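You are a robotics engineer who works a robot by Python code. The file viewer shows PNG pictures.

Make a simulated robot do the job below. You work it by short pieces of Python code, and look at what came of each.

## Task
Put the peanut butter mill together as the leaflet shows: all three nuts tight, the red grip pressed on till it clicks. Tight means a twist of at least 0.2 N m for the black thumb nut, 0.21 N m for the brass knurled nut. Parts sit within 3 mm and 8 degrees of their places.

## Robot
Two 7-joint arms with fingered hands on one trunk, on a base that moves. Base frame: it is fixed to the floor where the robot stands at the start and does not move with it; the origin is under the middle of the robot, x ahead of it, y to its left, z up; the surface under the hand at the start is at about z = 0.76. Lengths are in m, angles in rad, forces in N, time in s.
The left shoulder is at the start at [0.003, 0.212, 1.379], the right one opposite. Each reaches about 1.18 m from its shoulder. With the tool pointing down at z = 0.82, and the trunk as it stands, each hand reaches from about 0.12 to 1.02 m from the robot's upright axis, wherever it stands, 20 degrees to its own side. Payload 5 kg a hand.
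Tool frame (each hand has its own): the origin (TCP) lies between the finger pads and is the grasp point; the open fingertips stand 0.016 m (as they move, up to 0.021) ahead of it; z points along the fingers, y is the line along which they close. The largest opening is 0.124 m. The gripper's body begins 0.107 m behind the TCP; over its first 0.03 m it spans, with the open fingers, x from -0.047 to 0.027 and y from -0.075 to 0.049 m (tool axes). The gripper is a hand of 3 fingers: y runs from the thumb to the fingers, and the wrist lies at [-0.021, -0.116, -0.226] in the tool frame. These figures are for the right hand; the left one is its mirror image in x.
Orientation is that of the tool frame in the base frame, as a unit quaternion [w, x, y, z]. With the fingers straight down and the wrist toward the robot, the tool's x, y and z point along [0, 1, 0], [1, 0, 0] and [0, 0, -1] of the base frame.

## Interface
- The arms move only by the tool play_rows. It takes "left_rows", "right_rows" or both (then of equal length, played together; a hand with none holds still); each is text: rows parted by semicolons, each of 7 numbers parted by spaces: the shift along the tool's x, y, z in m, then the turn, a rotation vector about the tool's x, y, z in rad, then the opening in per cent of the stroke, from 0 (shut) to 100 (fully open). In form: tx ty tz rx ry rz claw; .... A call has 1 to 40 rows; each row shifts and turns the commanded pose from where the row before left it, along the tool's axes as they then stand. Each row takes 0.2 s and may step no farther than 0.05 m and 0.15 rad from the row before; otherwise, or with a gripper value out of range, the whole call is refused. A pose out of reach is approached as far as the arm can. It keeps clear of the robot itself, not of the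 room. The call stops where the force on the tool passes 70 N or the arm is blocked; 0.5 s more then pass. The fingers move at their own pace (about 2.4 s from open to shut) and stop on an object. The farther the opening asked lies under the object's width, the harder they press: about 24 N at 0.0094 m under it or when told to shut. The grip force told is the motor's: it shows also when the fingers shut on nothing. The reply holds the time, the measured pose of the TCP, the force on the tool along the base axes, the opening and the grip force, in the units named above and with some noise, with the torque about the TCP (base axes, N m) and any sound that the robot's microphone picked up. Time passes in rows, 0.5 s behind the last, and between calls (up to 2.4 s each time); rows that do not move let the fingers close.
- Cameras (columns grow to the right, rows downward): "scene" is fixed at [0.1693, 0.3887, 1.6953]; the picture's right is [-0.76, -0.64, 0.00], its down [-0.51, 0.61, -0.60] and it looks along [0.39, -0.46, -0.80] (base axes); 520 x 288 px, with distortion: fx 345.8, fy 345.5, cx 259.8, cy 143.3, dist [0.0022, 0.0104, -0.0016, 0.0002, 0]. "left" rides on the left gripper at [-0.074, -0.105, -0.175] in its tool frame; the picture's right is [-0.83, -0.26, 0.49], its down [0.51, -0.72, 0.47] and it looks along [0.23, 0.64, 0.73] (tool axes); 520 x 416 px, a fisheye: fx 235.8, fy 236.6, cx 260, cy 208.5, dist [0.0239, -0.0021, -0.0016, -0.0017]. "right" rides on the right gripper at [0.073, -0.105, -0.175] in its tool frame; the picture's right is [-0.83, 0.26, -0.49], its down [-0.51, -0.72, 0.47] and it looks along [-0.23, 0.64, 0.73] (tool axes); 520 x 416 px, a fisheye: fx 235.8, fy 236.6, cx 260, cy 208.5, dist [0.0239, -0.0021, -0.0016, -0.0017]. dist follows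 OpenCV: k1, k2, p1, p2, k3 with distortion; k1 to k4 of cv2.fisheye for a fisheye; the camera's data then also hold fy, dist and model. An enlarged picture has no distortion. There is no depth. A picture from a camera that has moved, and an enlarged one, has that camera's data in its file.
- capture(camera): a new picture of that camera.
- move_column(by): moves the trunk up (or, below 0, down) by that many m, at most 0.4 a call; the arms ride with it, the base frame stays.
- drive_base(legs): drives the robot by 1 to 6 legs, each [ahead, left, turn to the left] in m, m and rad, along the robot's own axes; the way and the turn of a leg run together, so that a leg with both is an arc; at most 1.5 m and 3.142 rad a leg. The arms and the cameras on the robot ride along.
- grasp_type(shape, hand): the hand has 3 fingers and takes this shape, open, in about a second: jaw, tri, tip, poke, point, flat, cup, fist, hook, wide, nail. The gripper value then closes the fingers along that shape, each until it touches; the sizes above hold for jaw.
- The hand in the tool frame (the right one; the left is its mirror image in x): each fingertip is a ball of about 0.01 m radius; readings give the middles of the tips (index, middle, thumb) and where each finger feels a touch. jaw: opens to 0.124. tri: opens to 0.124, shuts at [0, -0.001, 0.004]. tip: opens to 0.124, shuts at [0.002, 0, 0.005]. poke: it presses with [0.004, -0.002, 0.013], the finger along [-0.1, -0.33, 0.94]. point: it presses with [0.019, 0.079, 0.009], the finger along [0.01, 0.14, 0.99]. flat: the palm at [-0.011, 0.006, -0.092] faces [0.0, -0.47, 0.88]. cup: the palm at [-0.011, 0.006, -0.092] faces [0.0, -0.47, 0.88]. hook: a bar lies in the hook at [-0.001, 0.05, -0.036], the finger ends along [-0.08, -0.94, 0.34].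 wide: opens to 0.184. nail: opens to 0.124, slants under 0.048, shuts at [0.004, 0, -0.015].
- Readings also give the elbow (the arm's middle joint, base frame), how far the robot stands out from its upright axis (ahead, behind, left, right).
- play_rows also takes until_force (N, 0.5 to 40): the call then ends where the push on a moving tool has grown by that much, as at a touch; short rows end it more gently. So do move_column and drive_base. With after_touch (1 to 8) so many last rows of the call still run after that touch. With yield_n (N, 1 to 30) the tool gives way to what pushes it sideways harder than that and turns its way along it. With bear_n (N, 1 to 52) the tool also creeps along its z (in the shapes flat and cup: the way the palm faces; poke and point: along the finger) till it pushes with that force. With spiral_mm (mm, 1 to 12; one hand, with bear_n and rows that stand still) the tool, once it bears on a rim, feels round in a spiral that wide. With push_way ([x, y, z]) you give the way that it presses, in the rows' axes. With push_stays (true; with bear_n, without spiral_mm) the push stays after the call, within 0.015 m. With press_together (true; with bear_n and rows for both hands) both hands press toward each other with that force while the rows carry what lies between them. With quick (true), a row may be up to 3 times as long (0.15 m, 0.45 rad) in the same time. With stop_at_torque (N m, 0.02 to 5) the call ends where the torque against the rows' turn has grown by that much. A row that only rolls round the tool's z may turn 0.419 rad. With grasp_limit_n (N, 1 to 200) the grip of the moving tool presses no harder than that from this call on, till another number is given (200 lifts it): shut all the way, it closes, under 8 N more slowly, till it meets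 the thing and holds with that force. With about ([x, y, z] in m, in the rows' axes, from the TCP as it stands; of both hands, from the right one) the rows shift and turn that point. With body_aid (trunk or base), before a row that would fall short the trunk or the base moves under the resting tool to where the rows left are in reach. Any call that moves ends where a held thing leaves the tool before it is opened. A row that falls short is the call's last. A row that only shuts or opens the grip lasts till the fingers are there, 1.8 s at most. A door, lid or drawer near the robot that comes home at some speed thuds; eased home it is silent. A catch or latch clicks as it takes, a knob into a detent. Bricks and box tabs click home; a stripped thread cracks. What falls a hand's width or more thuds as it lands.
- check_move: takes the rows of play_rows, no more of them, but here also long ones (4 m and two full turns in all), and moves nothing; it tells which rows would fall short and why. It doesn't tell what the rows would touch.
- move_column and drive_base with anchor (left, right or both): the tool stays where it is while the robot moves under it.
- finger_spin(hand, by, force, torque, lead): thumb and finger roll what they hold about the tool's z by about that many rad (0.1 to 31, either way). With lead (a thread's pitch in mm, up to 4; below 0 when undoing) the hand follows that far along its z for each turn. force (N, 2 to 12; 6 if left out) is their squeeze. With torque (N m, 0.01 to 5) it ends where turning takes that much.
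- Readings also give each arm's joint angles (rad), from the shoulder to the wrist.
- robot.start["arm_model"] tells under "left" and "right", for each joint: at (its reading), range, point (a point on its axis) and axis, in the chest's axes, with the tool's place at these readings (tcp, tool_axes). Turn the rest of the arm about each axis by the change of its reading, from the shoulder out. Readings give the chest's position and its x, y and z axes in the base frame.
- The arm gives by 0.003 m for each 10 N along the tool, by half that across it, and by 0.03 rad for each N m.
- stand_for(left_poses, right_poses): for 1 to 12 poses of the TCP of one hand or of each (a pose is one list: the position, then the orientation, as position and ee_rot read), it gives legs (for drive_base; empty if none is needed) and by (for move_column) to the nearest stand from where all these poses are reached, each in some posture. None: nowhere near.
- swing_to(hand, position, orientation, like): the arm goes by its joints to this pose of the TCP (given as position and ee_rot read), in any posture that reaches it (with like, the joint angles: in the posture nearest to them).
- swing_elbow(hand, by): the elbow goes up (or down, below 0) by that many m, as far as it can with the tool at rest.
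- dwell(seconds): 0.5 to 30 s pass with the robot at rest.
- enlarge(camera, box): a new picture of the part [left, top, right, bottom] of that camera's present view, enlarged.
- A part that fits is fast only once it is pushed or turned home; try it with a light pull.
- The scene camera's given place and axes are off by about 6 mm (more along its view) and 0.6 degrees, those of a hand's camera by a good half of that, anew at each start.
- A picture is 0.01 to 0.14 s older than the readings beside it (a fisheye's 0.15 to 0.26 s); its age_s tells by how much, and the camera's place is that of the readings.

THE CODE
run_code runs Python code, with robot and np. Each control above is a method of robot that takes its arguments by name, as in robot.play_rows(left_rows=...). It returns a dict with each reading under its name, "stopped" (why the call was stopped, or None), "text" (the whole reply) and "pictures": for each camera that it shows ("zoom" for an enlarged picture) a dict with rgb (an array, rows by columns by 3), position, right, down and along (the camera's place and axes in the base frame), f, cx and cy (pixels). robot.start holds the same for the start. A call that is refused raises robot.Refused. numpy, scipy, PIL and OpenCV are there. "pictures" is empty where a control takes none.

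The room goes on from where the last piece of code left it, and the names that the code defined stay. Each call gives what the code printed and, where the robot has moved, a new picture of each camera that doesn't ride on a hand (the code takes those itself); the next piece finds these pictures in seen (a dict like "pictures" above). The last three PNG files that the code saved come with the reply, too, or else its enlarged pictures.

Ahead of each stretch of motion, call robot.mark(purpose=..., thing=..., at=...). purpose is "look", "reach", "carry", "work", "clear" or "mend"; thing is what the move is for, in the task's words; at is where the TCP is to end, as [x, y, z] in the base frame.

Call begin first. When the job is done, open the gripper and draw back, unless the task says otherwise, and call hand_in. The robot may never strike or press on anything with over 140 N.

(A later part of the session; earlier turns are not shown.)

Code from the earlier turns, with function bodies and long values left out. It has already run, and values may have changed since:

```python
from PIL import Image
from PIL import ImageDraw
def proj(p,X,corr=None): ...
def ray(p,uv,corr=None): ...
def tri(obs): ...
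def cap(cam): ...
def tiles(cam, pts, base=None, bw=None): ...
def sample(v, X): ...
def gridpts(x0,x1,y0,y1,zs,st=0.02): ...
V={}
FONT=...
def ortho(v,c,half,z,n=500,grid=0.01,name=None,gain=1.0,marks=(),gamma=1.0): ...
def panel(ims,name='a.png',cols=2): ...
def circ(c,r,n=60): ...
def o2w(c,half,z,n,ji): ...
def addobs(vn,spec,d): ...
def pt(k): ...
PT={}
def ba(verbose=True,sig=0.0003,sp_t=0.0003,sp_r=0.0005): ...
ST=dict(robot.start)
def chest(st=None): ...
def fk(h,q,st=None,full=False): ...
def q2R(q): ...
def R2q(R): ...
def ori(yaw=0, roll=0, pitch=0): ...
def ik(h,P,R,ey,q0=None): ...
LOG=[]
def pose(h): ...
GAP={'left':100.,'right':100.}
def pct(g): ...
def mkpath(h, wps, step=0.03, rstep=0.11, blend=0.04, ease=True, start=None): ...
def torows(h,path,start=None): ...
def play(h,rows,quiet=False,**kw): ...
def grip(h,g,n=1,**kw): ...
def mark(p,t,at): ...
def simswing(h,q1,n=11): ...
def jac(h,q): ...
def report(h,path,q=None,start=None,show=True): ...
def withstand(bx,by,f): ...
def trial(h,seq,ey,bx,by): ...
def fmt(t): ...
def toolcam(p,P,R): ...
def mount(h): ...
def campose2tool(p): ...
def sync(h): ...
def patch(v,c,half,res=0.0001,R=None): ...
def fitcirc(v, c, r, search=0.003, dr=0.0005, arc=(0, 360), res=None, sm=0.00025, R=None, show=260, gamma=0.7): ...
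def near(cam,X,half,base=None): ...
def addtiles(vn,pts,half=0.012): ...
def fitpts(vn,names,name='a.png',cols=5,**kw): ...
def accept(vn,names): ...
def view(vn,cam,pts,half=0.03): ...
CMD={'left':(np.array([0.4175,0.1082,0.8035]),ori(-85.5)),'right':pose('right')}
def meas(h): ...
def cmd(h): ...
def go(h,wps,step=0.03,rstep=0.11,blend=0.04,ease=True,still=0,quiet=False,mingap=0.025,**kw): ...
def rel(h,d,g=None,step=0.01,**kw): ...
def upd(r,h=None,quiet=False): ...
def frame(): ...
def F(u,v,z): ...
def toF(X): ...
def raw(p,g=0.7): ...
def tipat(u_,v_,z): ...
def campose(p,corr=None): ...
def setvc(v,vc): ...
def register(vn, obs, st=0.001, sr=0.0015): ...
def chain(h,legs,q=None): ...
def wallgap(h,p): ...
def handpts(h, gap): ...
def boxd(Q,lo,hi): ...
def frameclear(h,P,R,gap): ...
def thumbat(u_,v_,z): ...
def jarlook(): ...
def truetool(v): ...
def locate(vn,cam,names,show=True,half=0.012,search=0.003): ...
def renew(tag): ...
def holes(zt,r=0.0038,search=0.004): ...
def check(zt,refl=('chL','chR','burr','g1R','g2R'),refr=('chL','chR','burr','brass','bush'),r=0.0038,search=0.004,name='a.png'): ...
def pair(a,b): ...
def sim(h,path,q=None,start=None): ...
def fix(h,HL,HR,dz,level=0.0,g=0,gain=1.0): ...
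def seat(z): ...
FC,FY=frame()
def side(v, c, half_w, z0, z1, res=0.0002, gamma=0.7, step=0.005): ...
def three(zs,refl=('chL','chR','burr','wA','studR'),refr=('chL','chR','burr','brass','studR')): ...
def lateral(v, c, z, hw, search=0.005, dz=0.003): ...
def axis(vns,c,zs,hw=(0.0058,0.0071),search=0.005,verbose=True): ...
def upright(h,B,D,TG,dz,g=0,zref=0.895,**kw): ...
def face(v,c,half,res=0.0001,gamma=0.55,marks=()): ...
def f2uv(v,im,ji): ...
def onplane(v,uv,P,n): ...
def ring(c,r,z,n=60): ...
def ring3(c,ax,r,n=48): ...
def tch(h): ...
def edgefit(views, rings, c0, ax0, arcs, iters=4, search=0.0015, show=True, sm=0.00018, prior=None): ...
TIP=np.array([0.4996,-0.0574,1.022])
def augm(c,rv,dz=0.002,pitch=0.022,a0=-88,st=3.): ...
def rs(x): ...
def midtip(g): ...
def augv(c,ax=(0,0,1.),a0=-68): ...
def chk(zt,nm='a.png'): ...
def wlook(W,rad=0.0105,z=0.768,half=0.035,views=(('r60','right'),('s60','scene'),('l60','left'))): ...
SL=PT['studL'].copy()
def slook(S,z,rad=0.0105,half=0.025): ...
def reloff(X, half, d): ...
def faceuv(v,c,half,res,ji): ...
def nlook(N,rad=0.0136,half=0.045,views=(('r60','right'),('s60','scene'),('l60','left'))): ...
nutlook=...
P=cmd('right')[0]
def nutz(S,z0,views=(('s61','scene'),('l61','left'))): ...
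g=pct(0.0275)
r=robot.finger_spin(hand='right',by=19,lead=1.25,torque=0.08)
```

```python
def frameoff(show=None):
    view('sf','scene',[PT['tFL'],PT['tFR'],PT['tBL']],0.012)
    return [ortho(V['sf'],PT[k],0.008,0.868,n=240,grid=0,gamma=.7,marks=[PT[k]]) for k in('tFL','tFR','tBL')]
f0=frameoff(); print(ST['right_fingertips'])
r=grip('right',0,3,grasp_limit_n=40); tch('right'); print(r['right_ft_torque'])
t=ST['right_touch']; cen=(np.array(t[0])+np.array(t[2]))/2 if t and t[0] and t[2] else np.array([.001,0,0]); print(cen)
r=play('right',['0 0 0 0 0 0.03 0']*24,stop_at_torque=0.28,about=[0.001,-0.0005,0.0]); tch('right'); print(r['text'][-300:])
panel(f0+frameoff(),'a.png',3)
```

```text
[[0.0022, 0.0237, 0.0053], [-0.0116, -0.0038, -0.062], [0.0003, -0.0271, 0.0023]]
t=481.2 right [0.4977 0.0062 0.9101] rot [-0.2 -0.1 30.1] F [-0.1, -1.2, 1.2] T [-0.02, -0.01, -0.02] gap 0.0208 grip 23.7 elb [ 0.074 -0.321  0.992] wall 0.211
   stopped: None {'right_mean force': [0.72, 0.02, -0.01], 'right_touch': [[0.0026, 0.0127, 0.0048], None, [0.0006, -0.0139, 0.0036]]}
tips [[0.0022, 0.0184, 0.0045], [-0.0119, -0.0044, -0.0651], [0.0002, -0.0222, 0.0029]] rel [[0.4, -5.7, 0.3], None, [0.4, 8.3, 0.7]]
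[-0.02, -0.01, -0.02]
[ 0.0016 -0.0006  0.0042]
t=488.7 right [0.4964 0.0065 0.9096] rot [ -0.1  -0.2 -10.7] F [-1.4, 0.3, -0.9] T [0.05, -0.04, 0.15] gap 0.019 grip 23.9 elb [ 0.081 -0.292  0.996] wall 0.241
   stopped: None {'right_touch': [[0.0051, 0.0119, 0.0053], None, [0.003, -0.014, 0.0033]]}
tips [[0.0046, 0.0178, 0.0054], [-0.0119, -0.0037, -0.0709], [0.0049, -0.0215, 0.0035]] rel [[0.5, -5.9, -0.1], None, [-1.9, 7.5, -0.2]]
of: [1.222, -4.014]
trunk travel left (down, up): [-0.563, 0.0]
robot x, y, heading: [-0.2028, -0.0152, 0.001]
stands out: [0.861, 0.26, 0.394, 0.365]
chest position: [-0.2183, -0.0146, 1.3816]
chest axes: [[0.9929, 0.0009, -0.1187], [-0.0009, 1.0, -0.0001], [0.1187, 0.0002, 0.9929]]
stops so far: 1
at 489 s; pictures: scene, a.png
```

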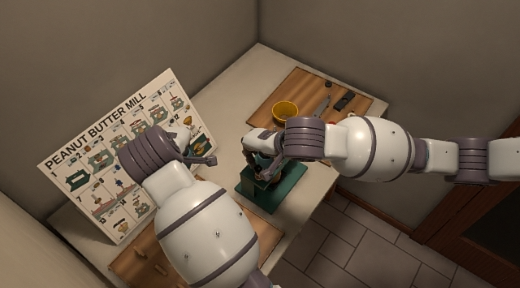

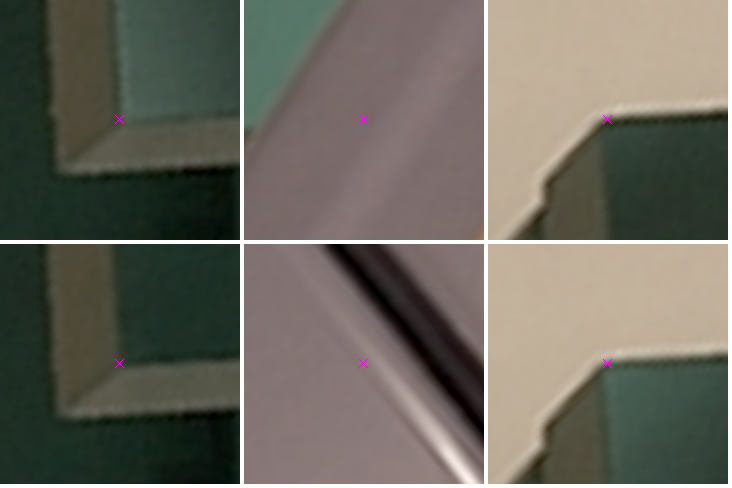

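```python
def knurl(vn,S,z,az0,az1,rad=0.0137,h=0.008):
    a=np.radians(np.arange(az0,az1,0.25)); zz=np.arange(z,z-h,-0.00006)
    X=np.stack(np.broadcast_arrays(S[0]+rad*np.cos(a)[None],S[1]+rad*np.sin(a)[None],zz[:,None]),-1)
    im=sample(V[vn],X).astype(float); o=Image.fromarray((255*np.clip(im/np.percentile(im,97),0,1)**.8).astype(np.uint8)).resize((len(a)*3,len(zz))); d=ImageDraw.Draw(o)
    for t in np.arange(np.ceil(az0/10)*10,az1,10): x=(t-az0)*12; d.line([x,0,x,10],fill=(255,255,0)); d.text((x+2,8),'%d'%t,fill=(255,255,0),font=FONT)
    return o
XN=np.array([SL[0],SL[1],0.905])
k0=knurl('l61',SL,0.9085,50,150)
view('k','left',[XN],0.018); k1=knurl('k',SL,0.9085,50,150)
r=play('right',['0 0 0 0 0 0.03 0']*4+['0 0 0 0 0 0 0'],stop_at_torque=0.12,about=[0.003,-0.001,0.0]); tch('right')
view('k','left',[XN],0.018); k2=knurl('k',SL,0.9085,50,150)
panel([k0,k1,k2],'a.png',1)
```

```text
t=489.9 right [0.4968 0.0072 0.9092] rot [  0.2  -0.3 -17.6] F [2.8, 7.0, -0.2] T [0.01, -0.08, 0.22] gap 0.019 grip 24.2 elb [ 0.082 -0.275  0.995] wall 0.258
   stopped: None {'right_touch': [[0.0042, 0.0116, 0.0056], None, [0.0041, -0.0134, 0.0035]]}
tips [[0.0065, 0.0178, 0.0053], [-0.0119, -0.0037, -0.0709], [0.0056, -0.0203, 0.0029]] rel [[-2.3, -6.2, 0.3], None, [-1.5, 6.9, 0.6]]
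at 490 s; pictures: scene, a.png
```

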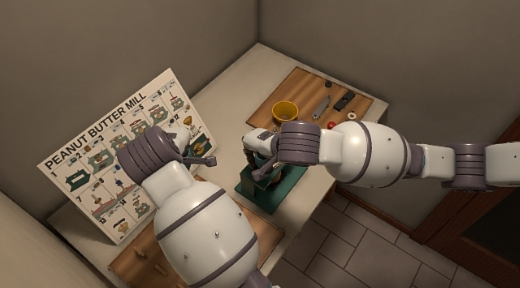

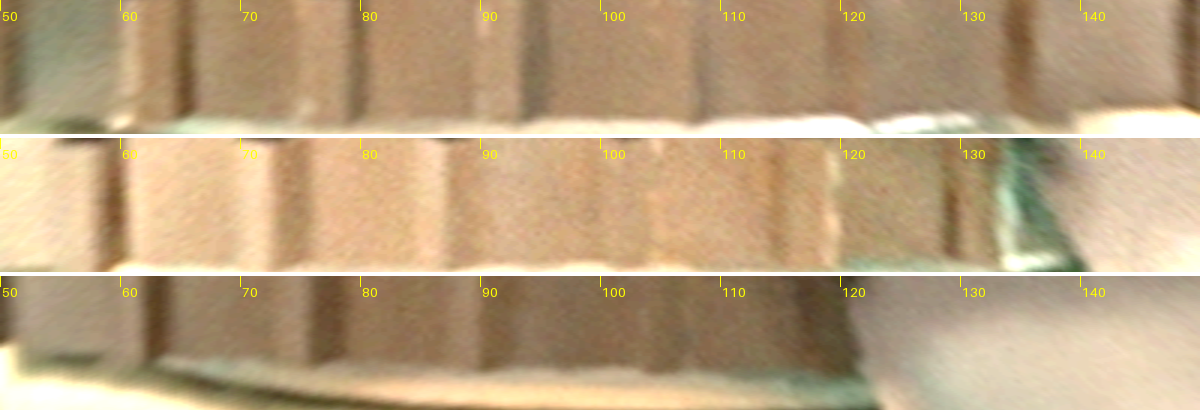

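```python
C0=F(0,0.02,0.96)
for vn,cam in(('r64','right'),('s64','scene'),('l64','left')):
    view(vn,cam,[C0],0.07); addtiles(vn,[XN],0.025)
panel([face(V[k],C0,0.085,res=0.00028,marks=[ring(FC,.027,.9495),TIP]) for k in('r64','s64','l64')],'a.png',3)
Pm,Rm=meas('right'); TW=Pm+np.array(ST['right_fingertips'])@Rm.T
panel([face(V[k],XN,0.03,res=0.0001,marks=[ring(SL,.0136,.909),TW[0],TW[2]]) for k in('r64','s64','l64')],'b.png',3)
print((Rm.T@(np.array([SL[0],SL[1],0.905])-Pm)*1000).round(1))
```

```text
[ 0.5 -0.7  4.2]
at 490 s; pictures: a.png, b.png
```

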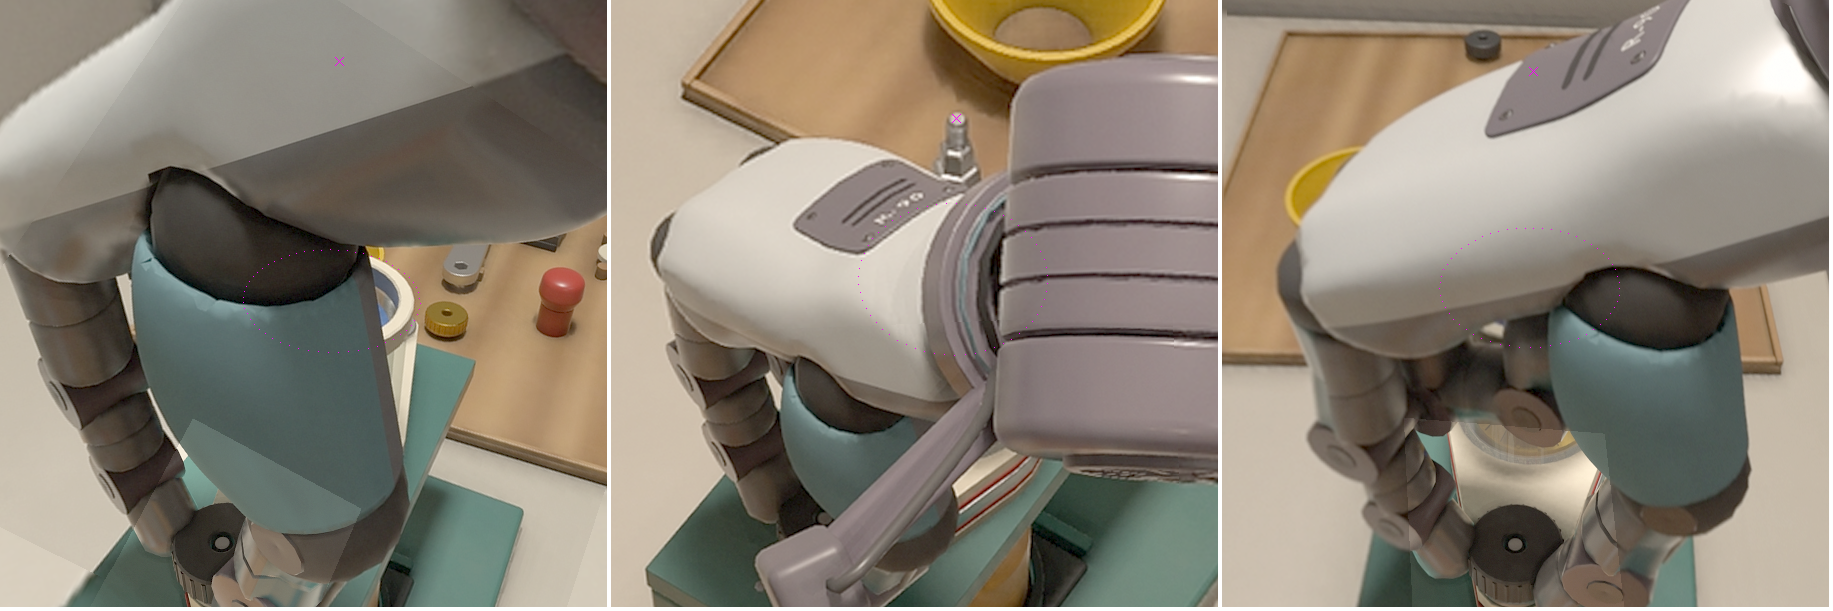

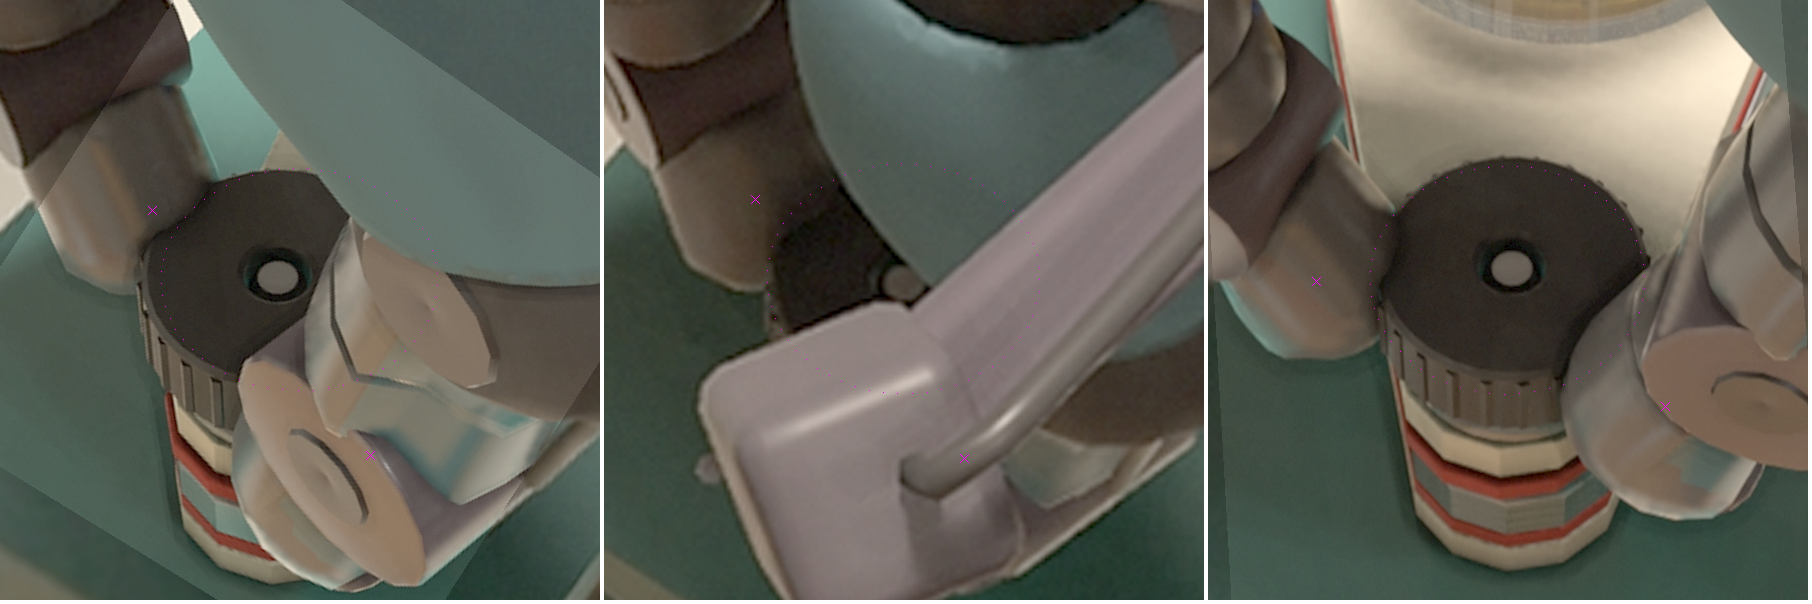

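```python
import inspect
print({k:np.round(v,4).tolist() for k,v in PT.items()})
import os; print([f for f in os.listdir('.') if f.endswith('png')], os.getcwd())
s=cap('scene'); l=cap('left'); r=cap('right')
panel([raw(s).resize((1040,576),Image.BICUBIC)],'a.png',1)
panel([raw(l).resize((910,728),Image.BICUBIC),raw(r).resize((910,728),Image.BICUBIC)],'b.png',2)
```

```text
{'auger': [0.503, -0.2586, 0.812], 'brass': [0.5294, -0.2912, 0.7815], 'bridge': [0.503, -0.4795, 0.7822], 'burr': [0.451, -0.2672, 0.7807], 'bush': [0.4433, -0.4309, 0.7788], 'chL': [0.6837, -0.3561, 0.7724], 'chR': [0.6518, -0.484, 0.7725], 'chTop': [0.6678, -0.4204, 0.83], 'crHex': [0.5398, -0.3467, 0.7848], 'crPin': [0.5509, -0.446, 0.8057], 'dBL': [0.4537, 0.1468, 0.7685], 'dBR': [0.4592, 0.0778, 0.7685], 'hole': [0.5002, -0.058, 0.868], 'hopTop': [0.6205, -0.2761, 0.8103], 'lf1': [0.7326, 0.0228, 0.8048], 'lf2': [0.7169, -0.0314, 0.7723], 'lf3': [0.7152, 0.064, 0.7787], 'lf4': [0.7206, -0.0204, 0.779], 'nutA': [0.4964, -0.4071, 0.7811], 'nutB': [0.5952, -0.5125, 0.7812], 'pegL': [0.4497, -0.412, 0.7758], 'pegR': [0.455, -0.4617, 0.7758], 'plC': [0.554, 0.2018, 0.7788], 'plR': [0.5592, 0.1363, 0.7739], 'shaft': [0.626, 0.1262, 0.9168], 'spR': [0.6268, 0.2404, 0.7991], 'studL': [0.4963, 0.0079, 0.9082], 'studR': [0.5044, -0.1238, 0.9082], 'tBL': [0.5441, 0.0344, 0.868], 'tBR': [0.5553, -0.1447, 0.868], 'tFL': [0.461, 0.0296, 0.868], 'tFR': [0.4722, -0.1495, 0.868], 'wA': [0.6925, -0.2032, 0.768], 'wB': [0.589, -0.4369, 0.768], 'jar': [0.6384, 0.1838, 0.8142], 'dFL': [0.3845, 0.1418, 0.7685], 'dFR': [0.3904, 0.0721, 0.7686], 'g1L': [0.4614, 0.3594, 0.7783], 'g1R': [0.4721, 0.228, 0.7783], 'g2R': [0.4028, 0.2222, 0.7783], 'plL': [0.549, 0.2673, 0.7835], 'spL': [0.6161, 0.3719, 0.7991], 'g2L': [0.3922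, 0.3538, 0.7783], 'mC': [0.5, -0.0581, 0.8817]}
['r.png', 'a.png', 'c.png', 's.png', 'l.png', 'b.png'] /workdir/runs/start0
at 490 s; pictures: a.png, b.png
```

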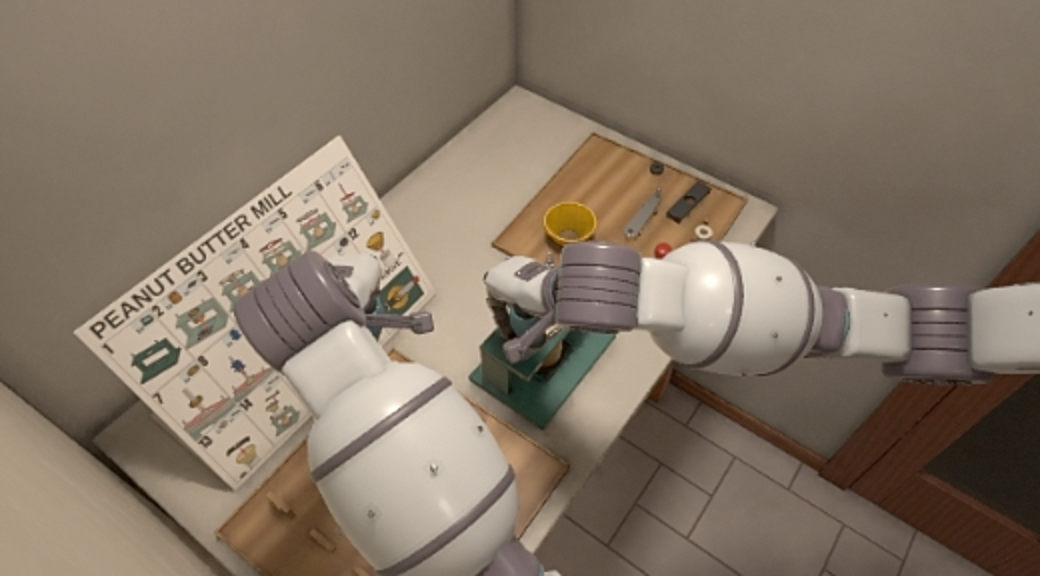

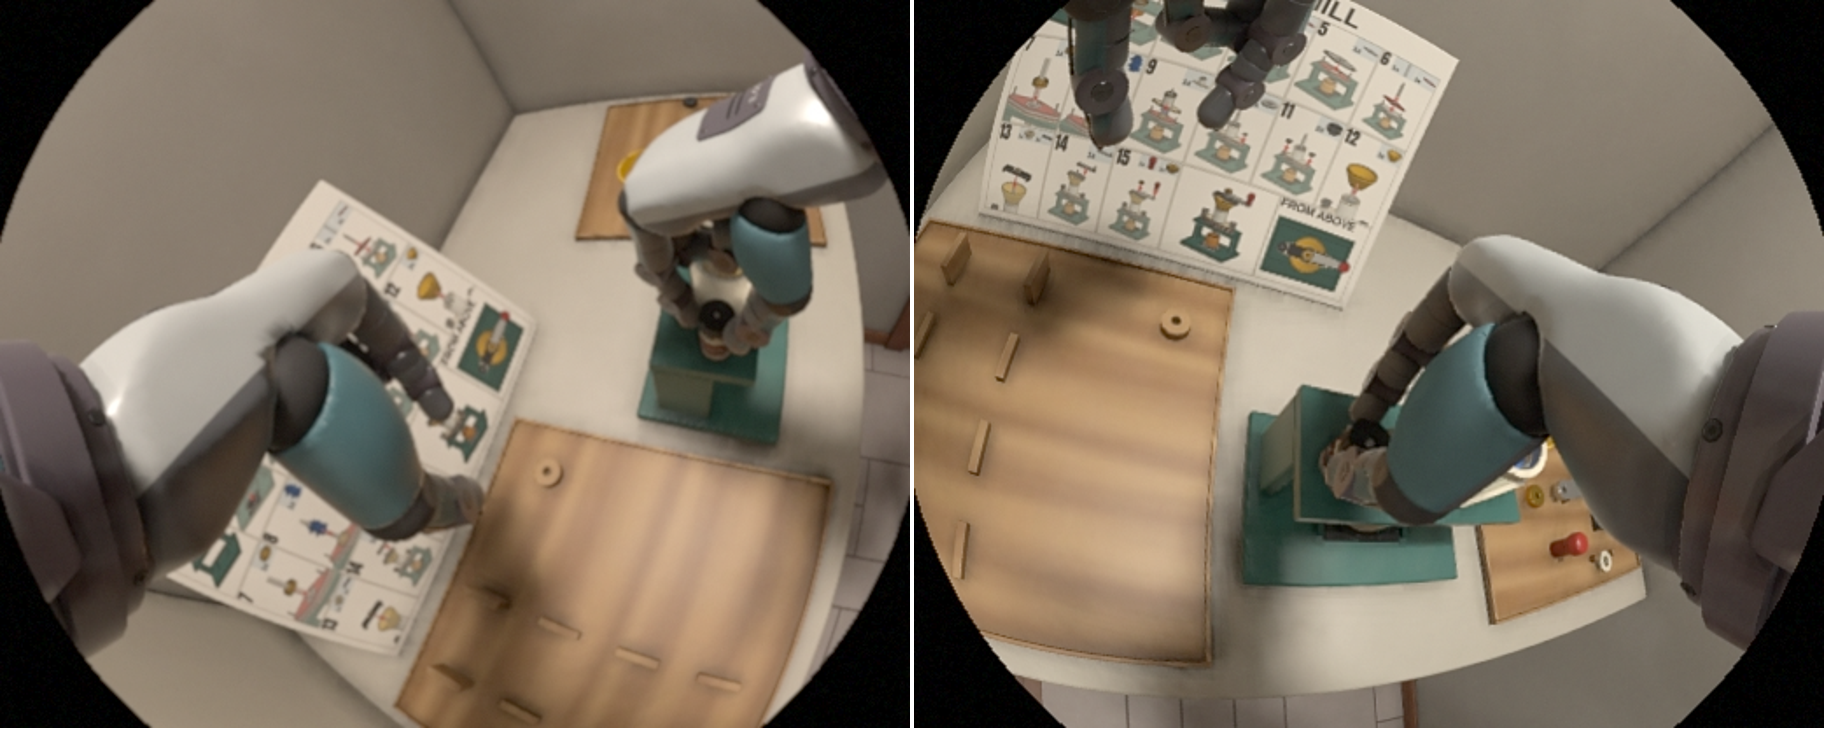

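```python
def zz(cam,box,W=900):
    p=robot.enlarge(camera=cam,box=box)['pictures']['zoom']; im=raw(p,0.9); return im.resize((W,int(im.height*W/im.width)),Image.BICUBIC)
panel([zz('right',[36,64,100,128]),zz('right',[90,76,154,140])],'a.png',2)
panel([zz('right',[140,92,204,156]),zz('right',[190,104,254,168])],'b.png',2)
panel([zz('right',[226,64,290,128])],'c.png',2)
print(ST['text'])
```

```text
t: 489.9
left_position: [0.6007, 0.1582, 0.9784]
left_ee_rot: [0.001, 0.913, 0.407, -0.003]
left_contact_force: [1.1, 0.3, 0.0]
left_ft_torque: [0.02, 0.01, 0.03]
left_finger_gap: 0.0373
left_grasp_force: 0.1
left_shape: tip
left_fingertips: [[-0.0013, 0.0272, 0.0054], [0.0125, -0.0042, -0.0572], [0.0004, -0.029, 0.0039]]
left_joint angles: [0.799, 0.234, -0.19, 1.398, 0.674, -1.478, -0.506]
left_elbow: [0.1209, 0.3042, 1.0375]
right_position: [0.4968, 0.0072, 0.9092]
right_ee_rot: [0.001, 0.807, 0.591, 0.003]
right_contact_force: [2.8, 7.0, -0.2]
right_ft_torque: [0.01, -0.08, 0.22]
right_finger_gap: 0.019
right_grasp_force: 24.2
right_shape: tip
right_fingertips: [[0.0065, 0.0178, 0.0053], [-0.0119, -0.0037, -0.0709], [0.0056, -0.0203, 0.0029]]
right_touch: [[0.0042, 0.0116, 0.0056], -, [0.0041, -0.0134, 0.0035]]
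right_joint angles: [0.689, 0.159, -0.742, 1.667, -0.056, -1.641, 0.997]
right_elbow: [0.0822, -0.2752, 0.9954]
right joints allow a turn about the tool's z of: [1.222, -4.189]
trunk travel left (down, up): [-0.563, 0.0]
robot x, y, heading: [-0.2028, -0.0152, 0.001]
stands out: [0.861, 0.26, 0.395, 0.347]
chest position: [-0.219, -0.0125, 1.3812]
chest axes: [[0.9929, 0.0011, -0.1187], [-0.0012, 1.0, -0.0006], [0.1187, 0.0008, 0.9929]]
stops so far: 1
at 490 s; pictures: a.png, b.png, c.png
```

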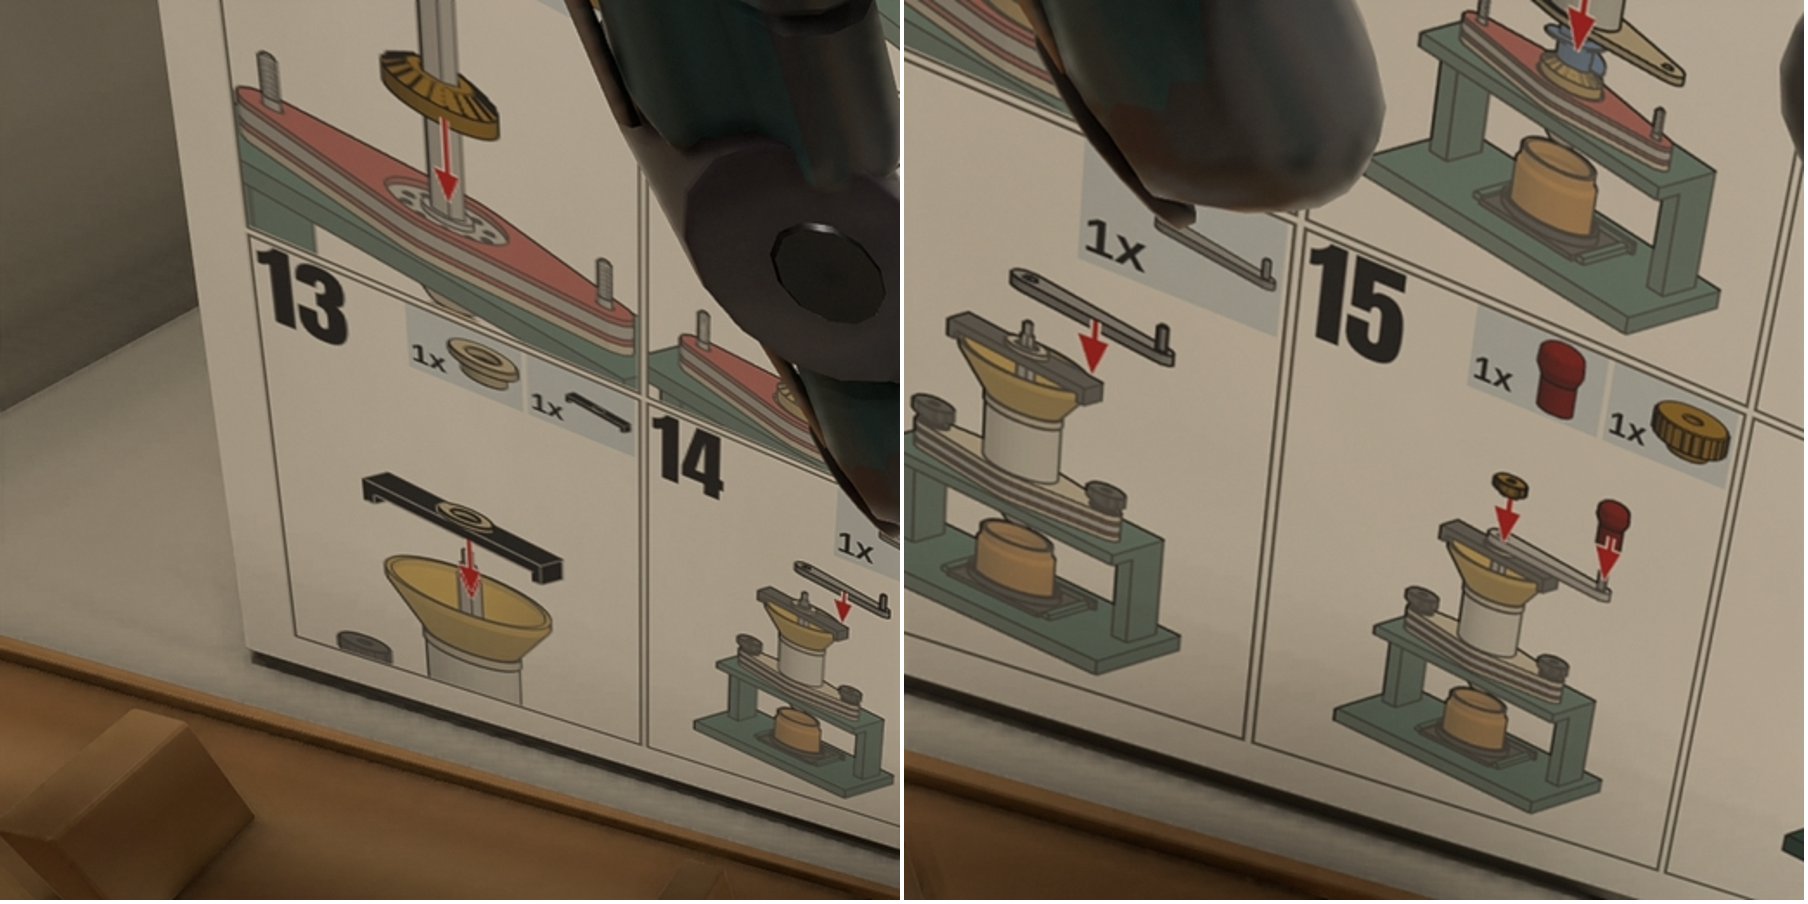

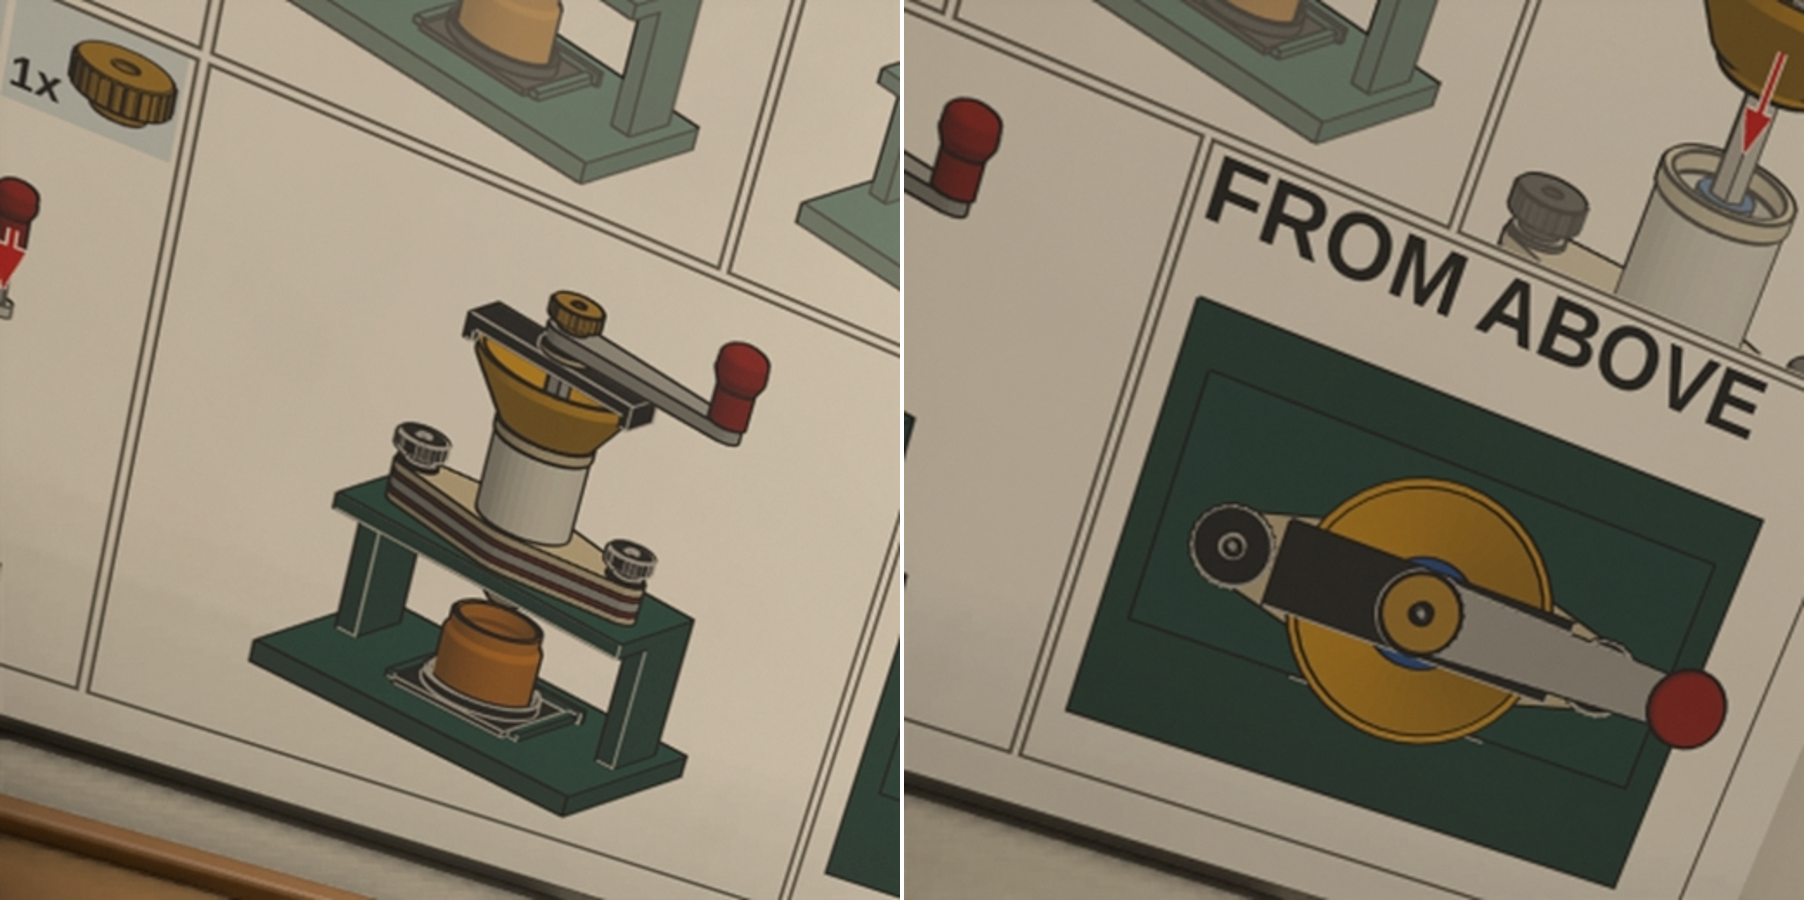

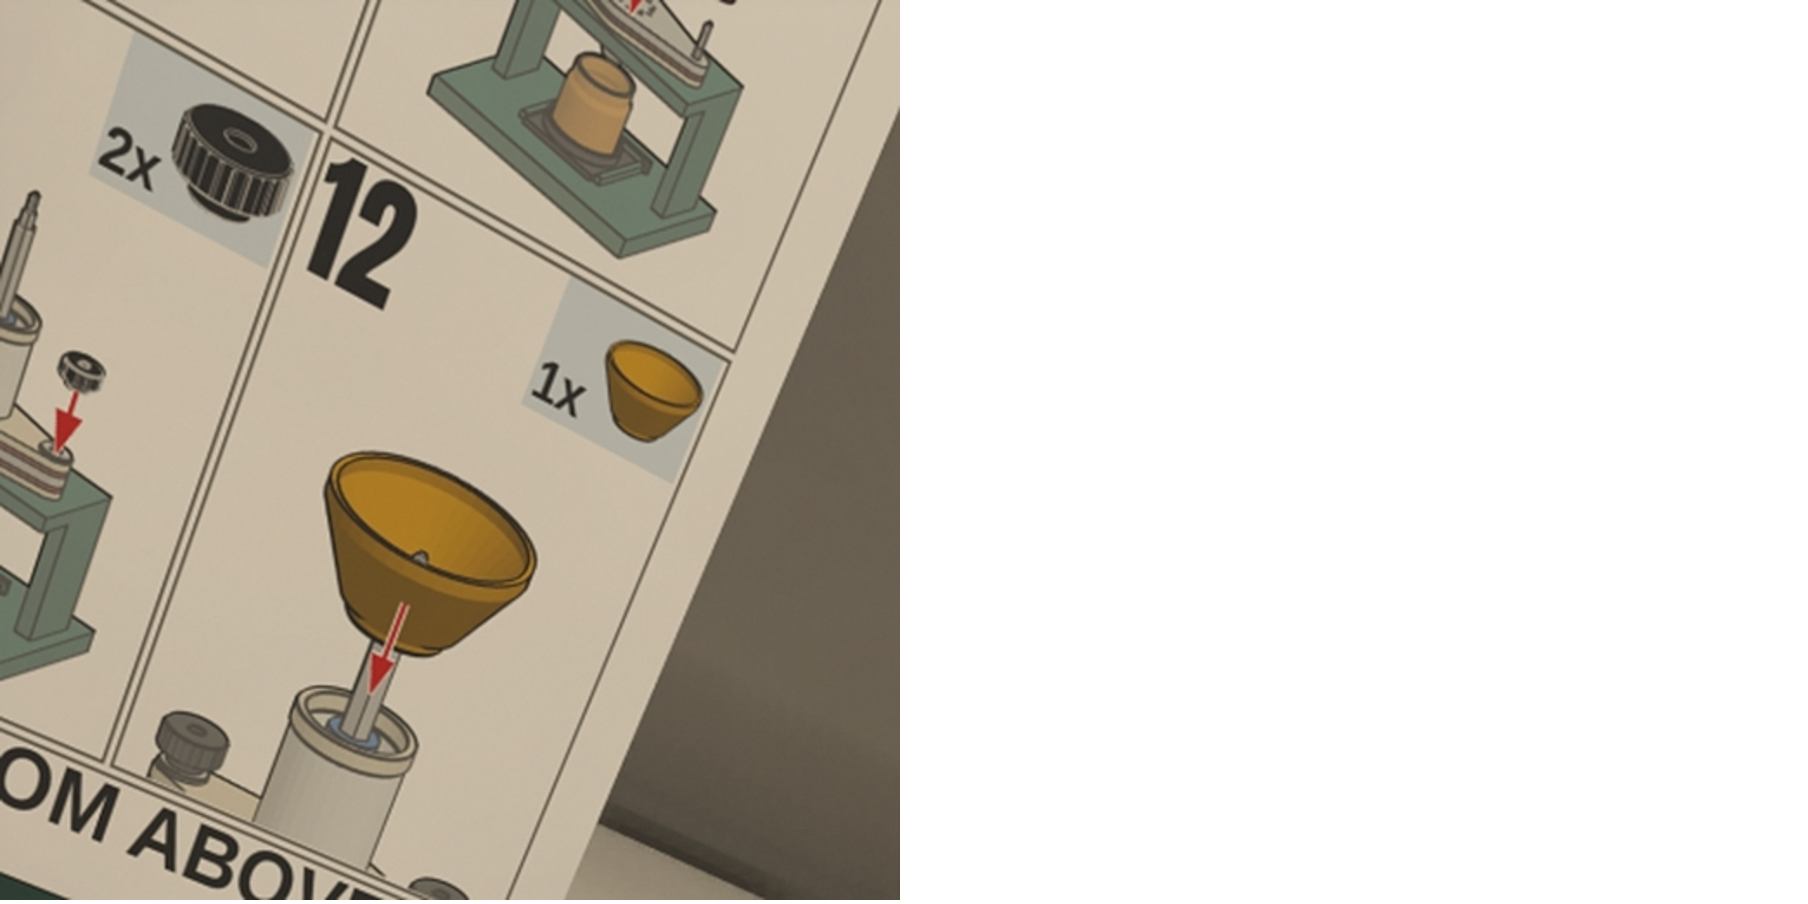

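```python
h='right'
X=np.array([SL[0],SL[1],0.905])
view('l70','left',[X],0.018)
k0=knurl('l70',SL,0.9085,50,150)
CMD[h]=(meas(h)[0],ori(-17.6))
mark('work','left black thumb nut',[0.497,0.007,0.909])
r=grip(h,27,1)
print(ST['right_position'],ST['right_ee_rot'],ST['right_contact_force'],ST['right_ft_torque'],ST['right_fingertips'])
Pm,Rm=meas(h); print('yaw',np.degrees(np.arctan2(Rm[1,1],Rm[0,1])))
view('l71','left',[X],0.018); k1=knurl('l71',SL,0.9085,50,150)
panel([k0,k1],'a.png',1)
panel([face(V['l70'],X,0.03,res=0.0001),face(V['l71'],X,0.03,res=0.0001)],'b.png',2)
```

```text
t=491.8 right [0.4969 0.0054 0.9091] rot [  0.1  -0.4 -17.6] F [-0.4, 0.1, -0.1] T [0.02, -0.01, -0.01] gap 0.0372 grip 0.0 elb [ 0.079 -0.277  0.988] wall 0.255
   stopped: None {'right_mean force': [0.37, 1.61, 0.05]}
[0.4969, 0.0054, 0.9091] [0.002, 0.807, 0.591, 0.003] [-0.4, 0.1, -0.1] [0.02, -0.01, -0.01] [[0.0016, 0.0271, 0.0044], [-0.0134, -0.0051, -0.0571], [0.0009, -0.0284, 0.0029]]
yaw -17.56671109034845
at 492 s; pictures: scene, a.png, b.png
```

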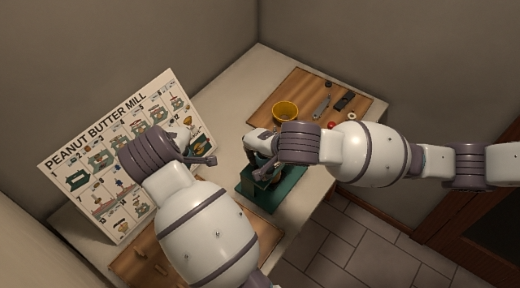

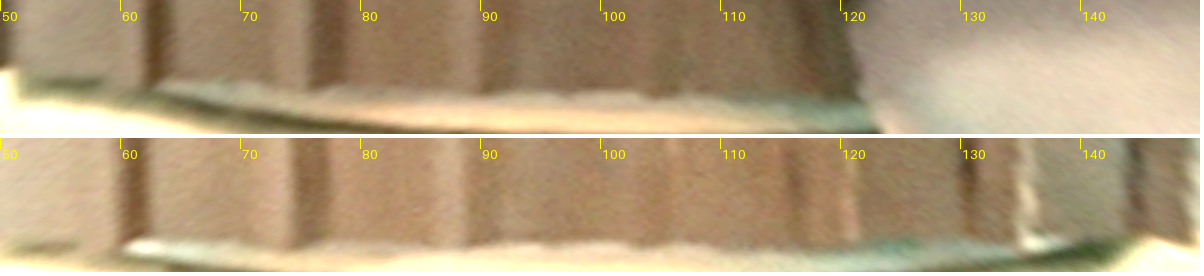

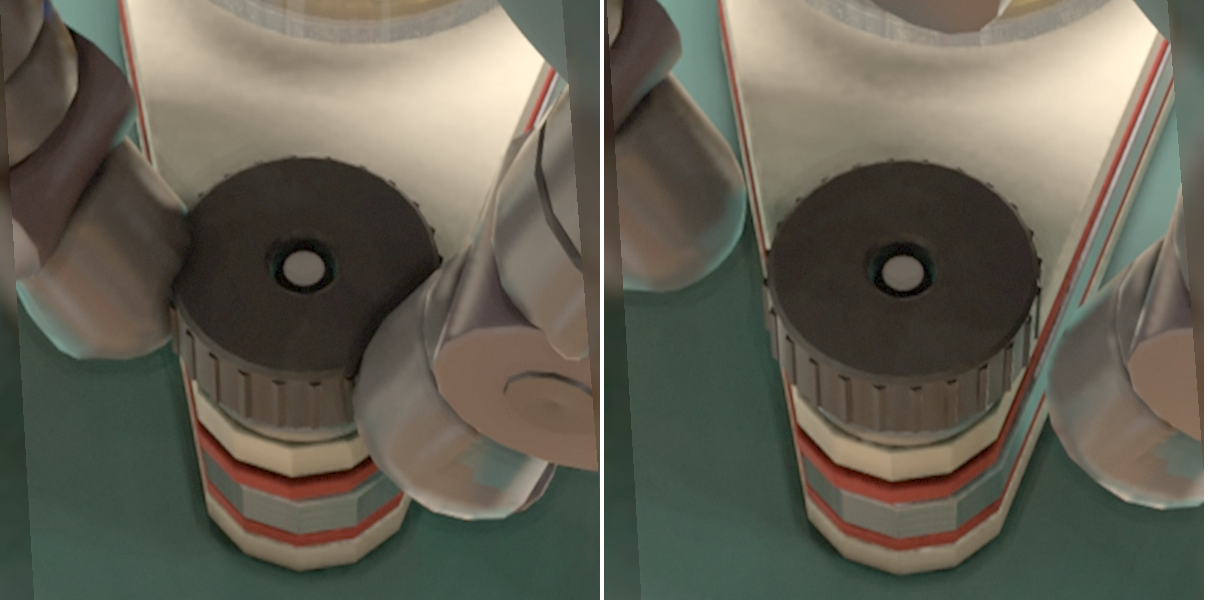

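```python
print(type(LOG),len(LOG))
for e in LOG[-9:]:
    if isinstance(e,dict):
        print({k:e.get(k) for k in ['t','right_position','right_ee_rot','right_contact_force','right_ft_torque','right_finger_gap','right_grasp_force','right_fingertips','right_touch','stopped']})
    else: print(str(e)[:1500])
```

```text
<class 'list'> 218
{'t': 425.1, 'right_position': [0.4965, 0.006, 0.9195], 'right_ee_rot': [0.002, 0.499, 0.867, -0.001], 'right_contact_force': [0.3, -0.2, -0.4], 'right_ft_torque': [0.0, -0.01, -0.01], 'right_finger_gap': 0.0215, 'right_grasp_force': 6.0, 'right_fingertips': [[0.0014, 0.0214, 0.0062], [-0.0128, -0.0031, -0.0718], [0.0011, -0.0224, 0.0025]], 'right_touch': [[0.0021, 0.0125, 0.0047], None, [0.0007, -0.0127, 0.0028]], 'stopped': None}
{'t': 426.3, 'right_position': [0.4961, 0.0066, 0.9159], 'right_ee_rot': [0.003, 0.499, 0.866, 0.0], 'right_contact_force': [-0.3, 0.1, -0.7], 'right_ft_torque': [0.03, -0.03, 0.03], 'right_finger_gap': 0.0216, 'right_grasp_force': 5.9, 'right_fingertips': [[0.0016, 0.0199, 0.0049], [-0.0128, -0.0031, -0.0718], [0.0011, -0.0224, 0.0025]], 'right_touch': [[0.0024, 0.0128, 0.0042], None, [0.0014, -0.0125, 0.0021]], 'stopped': "stopped in row 4 (right hand): the force on the tool changed by as much as was asked; the commanded pose now lies on the row's line, as far along as the tool got"}
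{'t': 446.8, 'right_position': [0.4962, 0.0069, 0.9157], 'right_ee_rot': [0.002, 0.499, 0.866, -0.001], 'right_contact_force': [0.3, 0.1, 0.7], 'right_ft_torque': [-0.01, -0.01, 0.01], 'right_finger_gap': 0.0246, 'right_grasp_force': 0.1, 'right_fingertips': [[0.0095, 0.0243, 0.0063], [-0.0127, -0.0034, -0.0627], [-0.006, -0.0239, 0.0044]], 'right_touch': None, 'stopped': None}
{'t': 447.7, 'right_position': [0.4971, 0.0065, 0.9129], 'right_ee_rot': [0.002, 0.499, 0.867, -0.001], 'right_contact_force': [-0.3, 0.4, 0.8], 'right_ft_torque': [-0.02, 0.01, 0.04], 'right_finger_gap': 0.0257, 'right_grasp_force': 0.1, 'right_fingertips': [[0.0023, 0.0238, 0.0059], [-0.0122, -0.0041, -0.0572], [0.0005, -0.0247, 0.004]], 'right_touch': None, 'stopped': None}
{'t': 479.9, 'right_position': [0.4974, 0.006, 0.9106], 'right_ee_rot': [0.002, 0.499, 0.867, -0.001], 'right_contact_force': [0.5, -0.6, -0.4], 'right_ft_torque': [0.0, -0.03, 0.0], 'right_finger_gap': 0.0293, 'right_grasp_force': 0.1, 'right_fingertips': [[0.0022, 0.0237, 0.0053], [-0.0116, -0.0038, -0.062], [0.0003, -0.0271, 0.0023]], 'right_touch': None, 'stopped': 'the twist at the wrist rose to the torque asked for'}
{'t': 481.2, 'right_position': [0.4977, 0.0062, 0.9101], 'right_ee_rot': [0.002, 0.499, 0.866, -0.001], 'right_contact_force': [-0.1, -1.2, 1.2], 'right_ft_torque': [-0.02, -0.01, -0.02], 'right_finger_gap': 0.0208, 'right_grasp_force': 23.7, 'right_fingertips': [[0.0022, 0.0184, 0.0045], [-0.0119, -0.0044, -0.0651], [0.0002, -0.0222, 0.0029]], 'right_touch': [[0.0026, 0.0127, 0.0048], None, [0.0006, -0.0139, 0.0036]], 'stopped': None}
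{'t': 488.7, 'right_position': [0.4964, 0.0065, 0.9096], 'right_ee_rot': [0.002, 0.77, 0.638, 0.001], 'right_contact_force': [-1.4, 0.3, -0.9], 'right_ft_torque': [0.05, -0.04, 0.15], 'right_finger_gap': 0.019, 'right_grasp_force': 23.9, 'right_fingertips': [[0.0046, 0.0178, 0.0054], [-0.0119, -0.0037, -0.0709], [0.0049, -0.0215, 0.0035]], 'right_touch': [[0.0051, 0.0119, 0.0053], None, [0.003, -0.014, 0.0033]], 'stopped': None}
{'t': 489.9, 'right_position': [0.4968, 0.0072, 0.9092], 'right_ee_rot': [0.001, 0.807, 0.591, 0.003], 'right_contact_force': [2.8, 7.0, -0.2], 'right_ft_torque': [0.01, -0.08, 0.22], 'right_finger_gap': 0.019, 'right_grasp_force': 24.2, 'right_fingertips': [[0.0065, 0.0178, 0.0053], [-0.0119, -0.0037, -0.0709], [0.0056, -0.0203, 0.0029]], 'right_touch': [[0.0042, 0.0116, 0.0056], None, [0.0041, -0.0134, 0.0035]], 'stopped': None}
{'t': 491.8, 'right_position': [0.4969, 0.0054, 0.9091], 'right_ee_rot': [0.002, 0.807, 0.591, 0.003], 'right_contact_force': [-0.4, 0.1, -0.1], 'right_ft_torque': [0.02, -0.01, -0.01], 'right_finger_gap': 0.0372, 'right_grasp_force': 0.0, 'right_fingertips': [[0.0016, 0.0271, 0.0044], [-0.0134, -0.0051, -0.0571], [0.0009, -0.0284, 0.0029]], 'right_touch': None, 'stopped': None}
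at 492 s; pictures: none, as the robot has not moved
```

```python
def tq(h,n=8):
    T=[];Fs=[]
    for i in range(n):
        r=robot.capture(camera='scene')
        if h+'_ft_torque' in r: T.append(r[h+'_ft_torque']); Fs.append(r[h+'_contact_force'])
    if T: print('T',np.mean(T,0).round(3),'+-',np.std(T,0).round(3),'F',np.mean(Fs,0).round(2),'t',r.get('t'))
    return np.mean(T,0) if T else None
print('bias'); T0=tq('right')
NC=np.array([0.0032,-0.0006,0])
R=ori(30); P=np.array([SL[0],SL[1],0.9103])-R@NC
CMD[h]=(np.array([0.4969,0.0054,0.9091]),ori(-17.6))
go(h,[(P,R,25)],rstep=0.14,still=1)
print('nut in tool',(meas(h)[1].T@(np.array([SL[0],SL[1],0.905])-meas(h)[0])*1000).round(1))
```

```text
bias
t=494.3 right [0.4971 0.0053 0.9121] rot [-0.2 -0.1 29.5] F [0.8, -1.0, -0.4] T [0.02, 0.01, -0.02] gap 0.0335 grip 0.0 elb [ 0.095 -0.364  1.027] wall 0.170
   meas-cmd mm [-1.3 -0.1  1.8] deg [-0.21 -0.14 -0.51]
nut in tool [2.7 0.6 7.1]
at 494 s; pictures: scene
```

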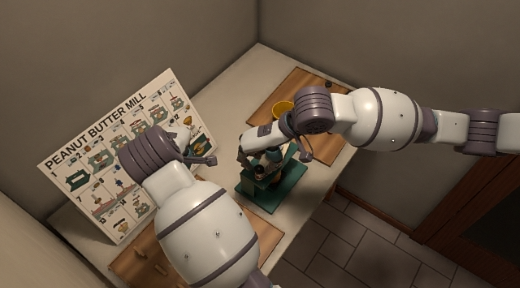

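```python
P,R=cmd(h)
go(h,[(P+[0.0008,0.0004,-0.0025],R,22)],step=0.003,still=0,quiet=True)
grip(h,0,1,grasp_limit_n=40); tch(h)
view('l72','left',[X],0.018); k0=knurl('l72',SL,0.9085,50,150)
Pm,Rm=meas(h); nc=Rm.T@(np.array([SL[0],SL[1],Pm[2]])-Pm); print('nut',nc.round(4))
r=play(h,['0 0 0 0 0 0.04 0']*18,about=[0.003,-0.0002,0],stop_at_torque=0.28); tch(h)
view('l73','left',[X],0.018); k1=knurl('l73',SL,0.9085,50,150)
panel([k0,k1],'a.png',1)
panel([face(V['l72'],X,0.03,res=0.0001),face(V['l73'],X,0.03,res=0.0001)],'b.png',2)
```

```text
t=495.7 right [0.4983 0.0045 0.9086] rot [-0.3 -0.2 29.4] F [0.7, -3.4, 0.3] T [0.02, -0.04, -0.05] gap 0.0254 grip 24.0 elb [ 0.094 -0.365  1.027] wall 0.170
   stopped: None {'right_mean force': [-1.08, -1.99, 0.0], 'right_touch': [[0.0045, 0.0114, 0.0036], None, [0.0019, -0.0146, 0.0035]]}
tips [[0.003, 0.0185, 0.0048], [-0.0115, -0.0051, -0.066], [0.0004, -0.0221, 0.0031]] rel [[1.5, -7.1, -1.2], None, [1.5, 7.5, 0.4]]
nut [ 0.0039 -0.0001 -0.    ]
t=502.4 right [ 0.4964 -0.0007  0.9088] rot [-0.4 -0.2 -7.4] F [-2.0, -5.2, 0.6] T [-0.04, -0.04, 0.3] gap 0.0231 grip 24.2 elb [ 0.079 -0.301  0.994] wall 0.231
   stopped: stopped in row 18 (right hand): the torque grew by the amount asked; the commanded pose is now the measured one {'right_touch': [[0.0028, 0.0116, 0.0045], None, [0.0027, -0.014, 0.0025]]}
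tips [[0.0023, 0.018, 0.0041], [-0.0113, -0.002, -0.071], [0.0, -0.0209, 0.003]] rel [[0.5, -6.4, 0.4], None, [2.7, 6.9, -0.5]]
at 502 s; pictures: scene, a.png, b.png
```

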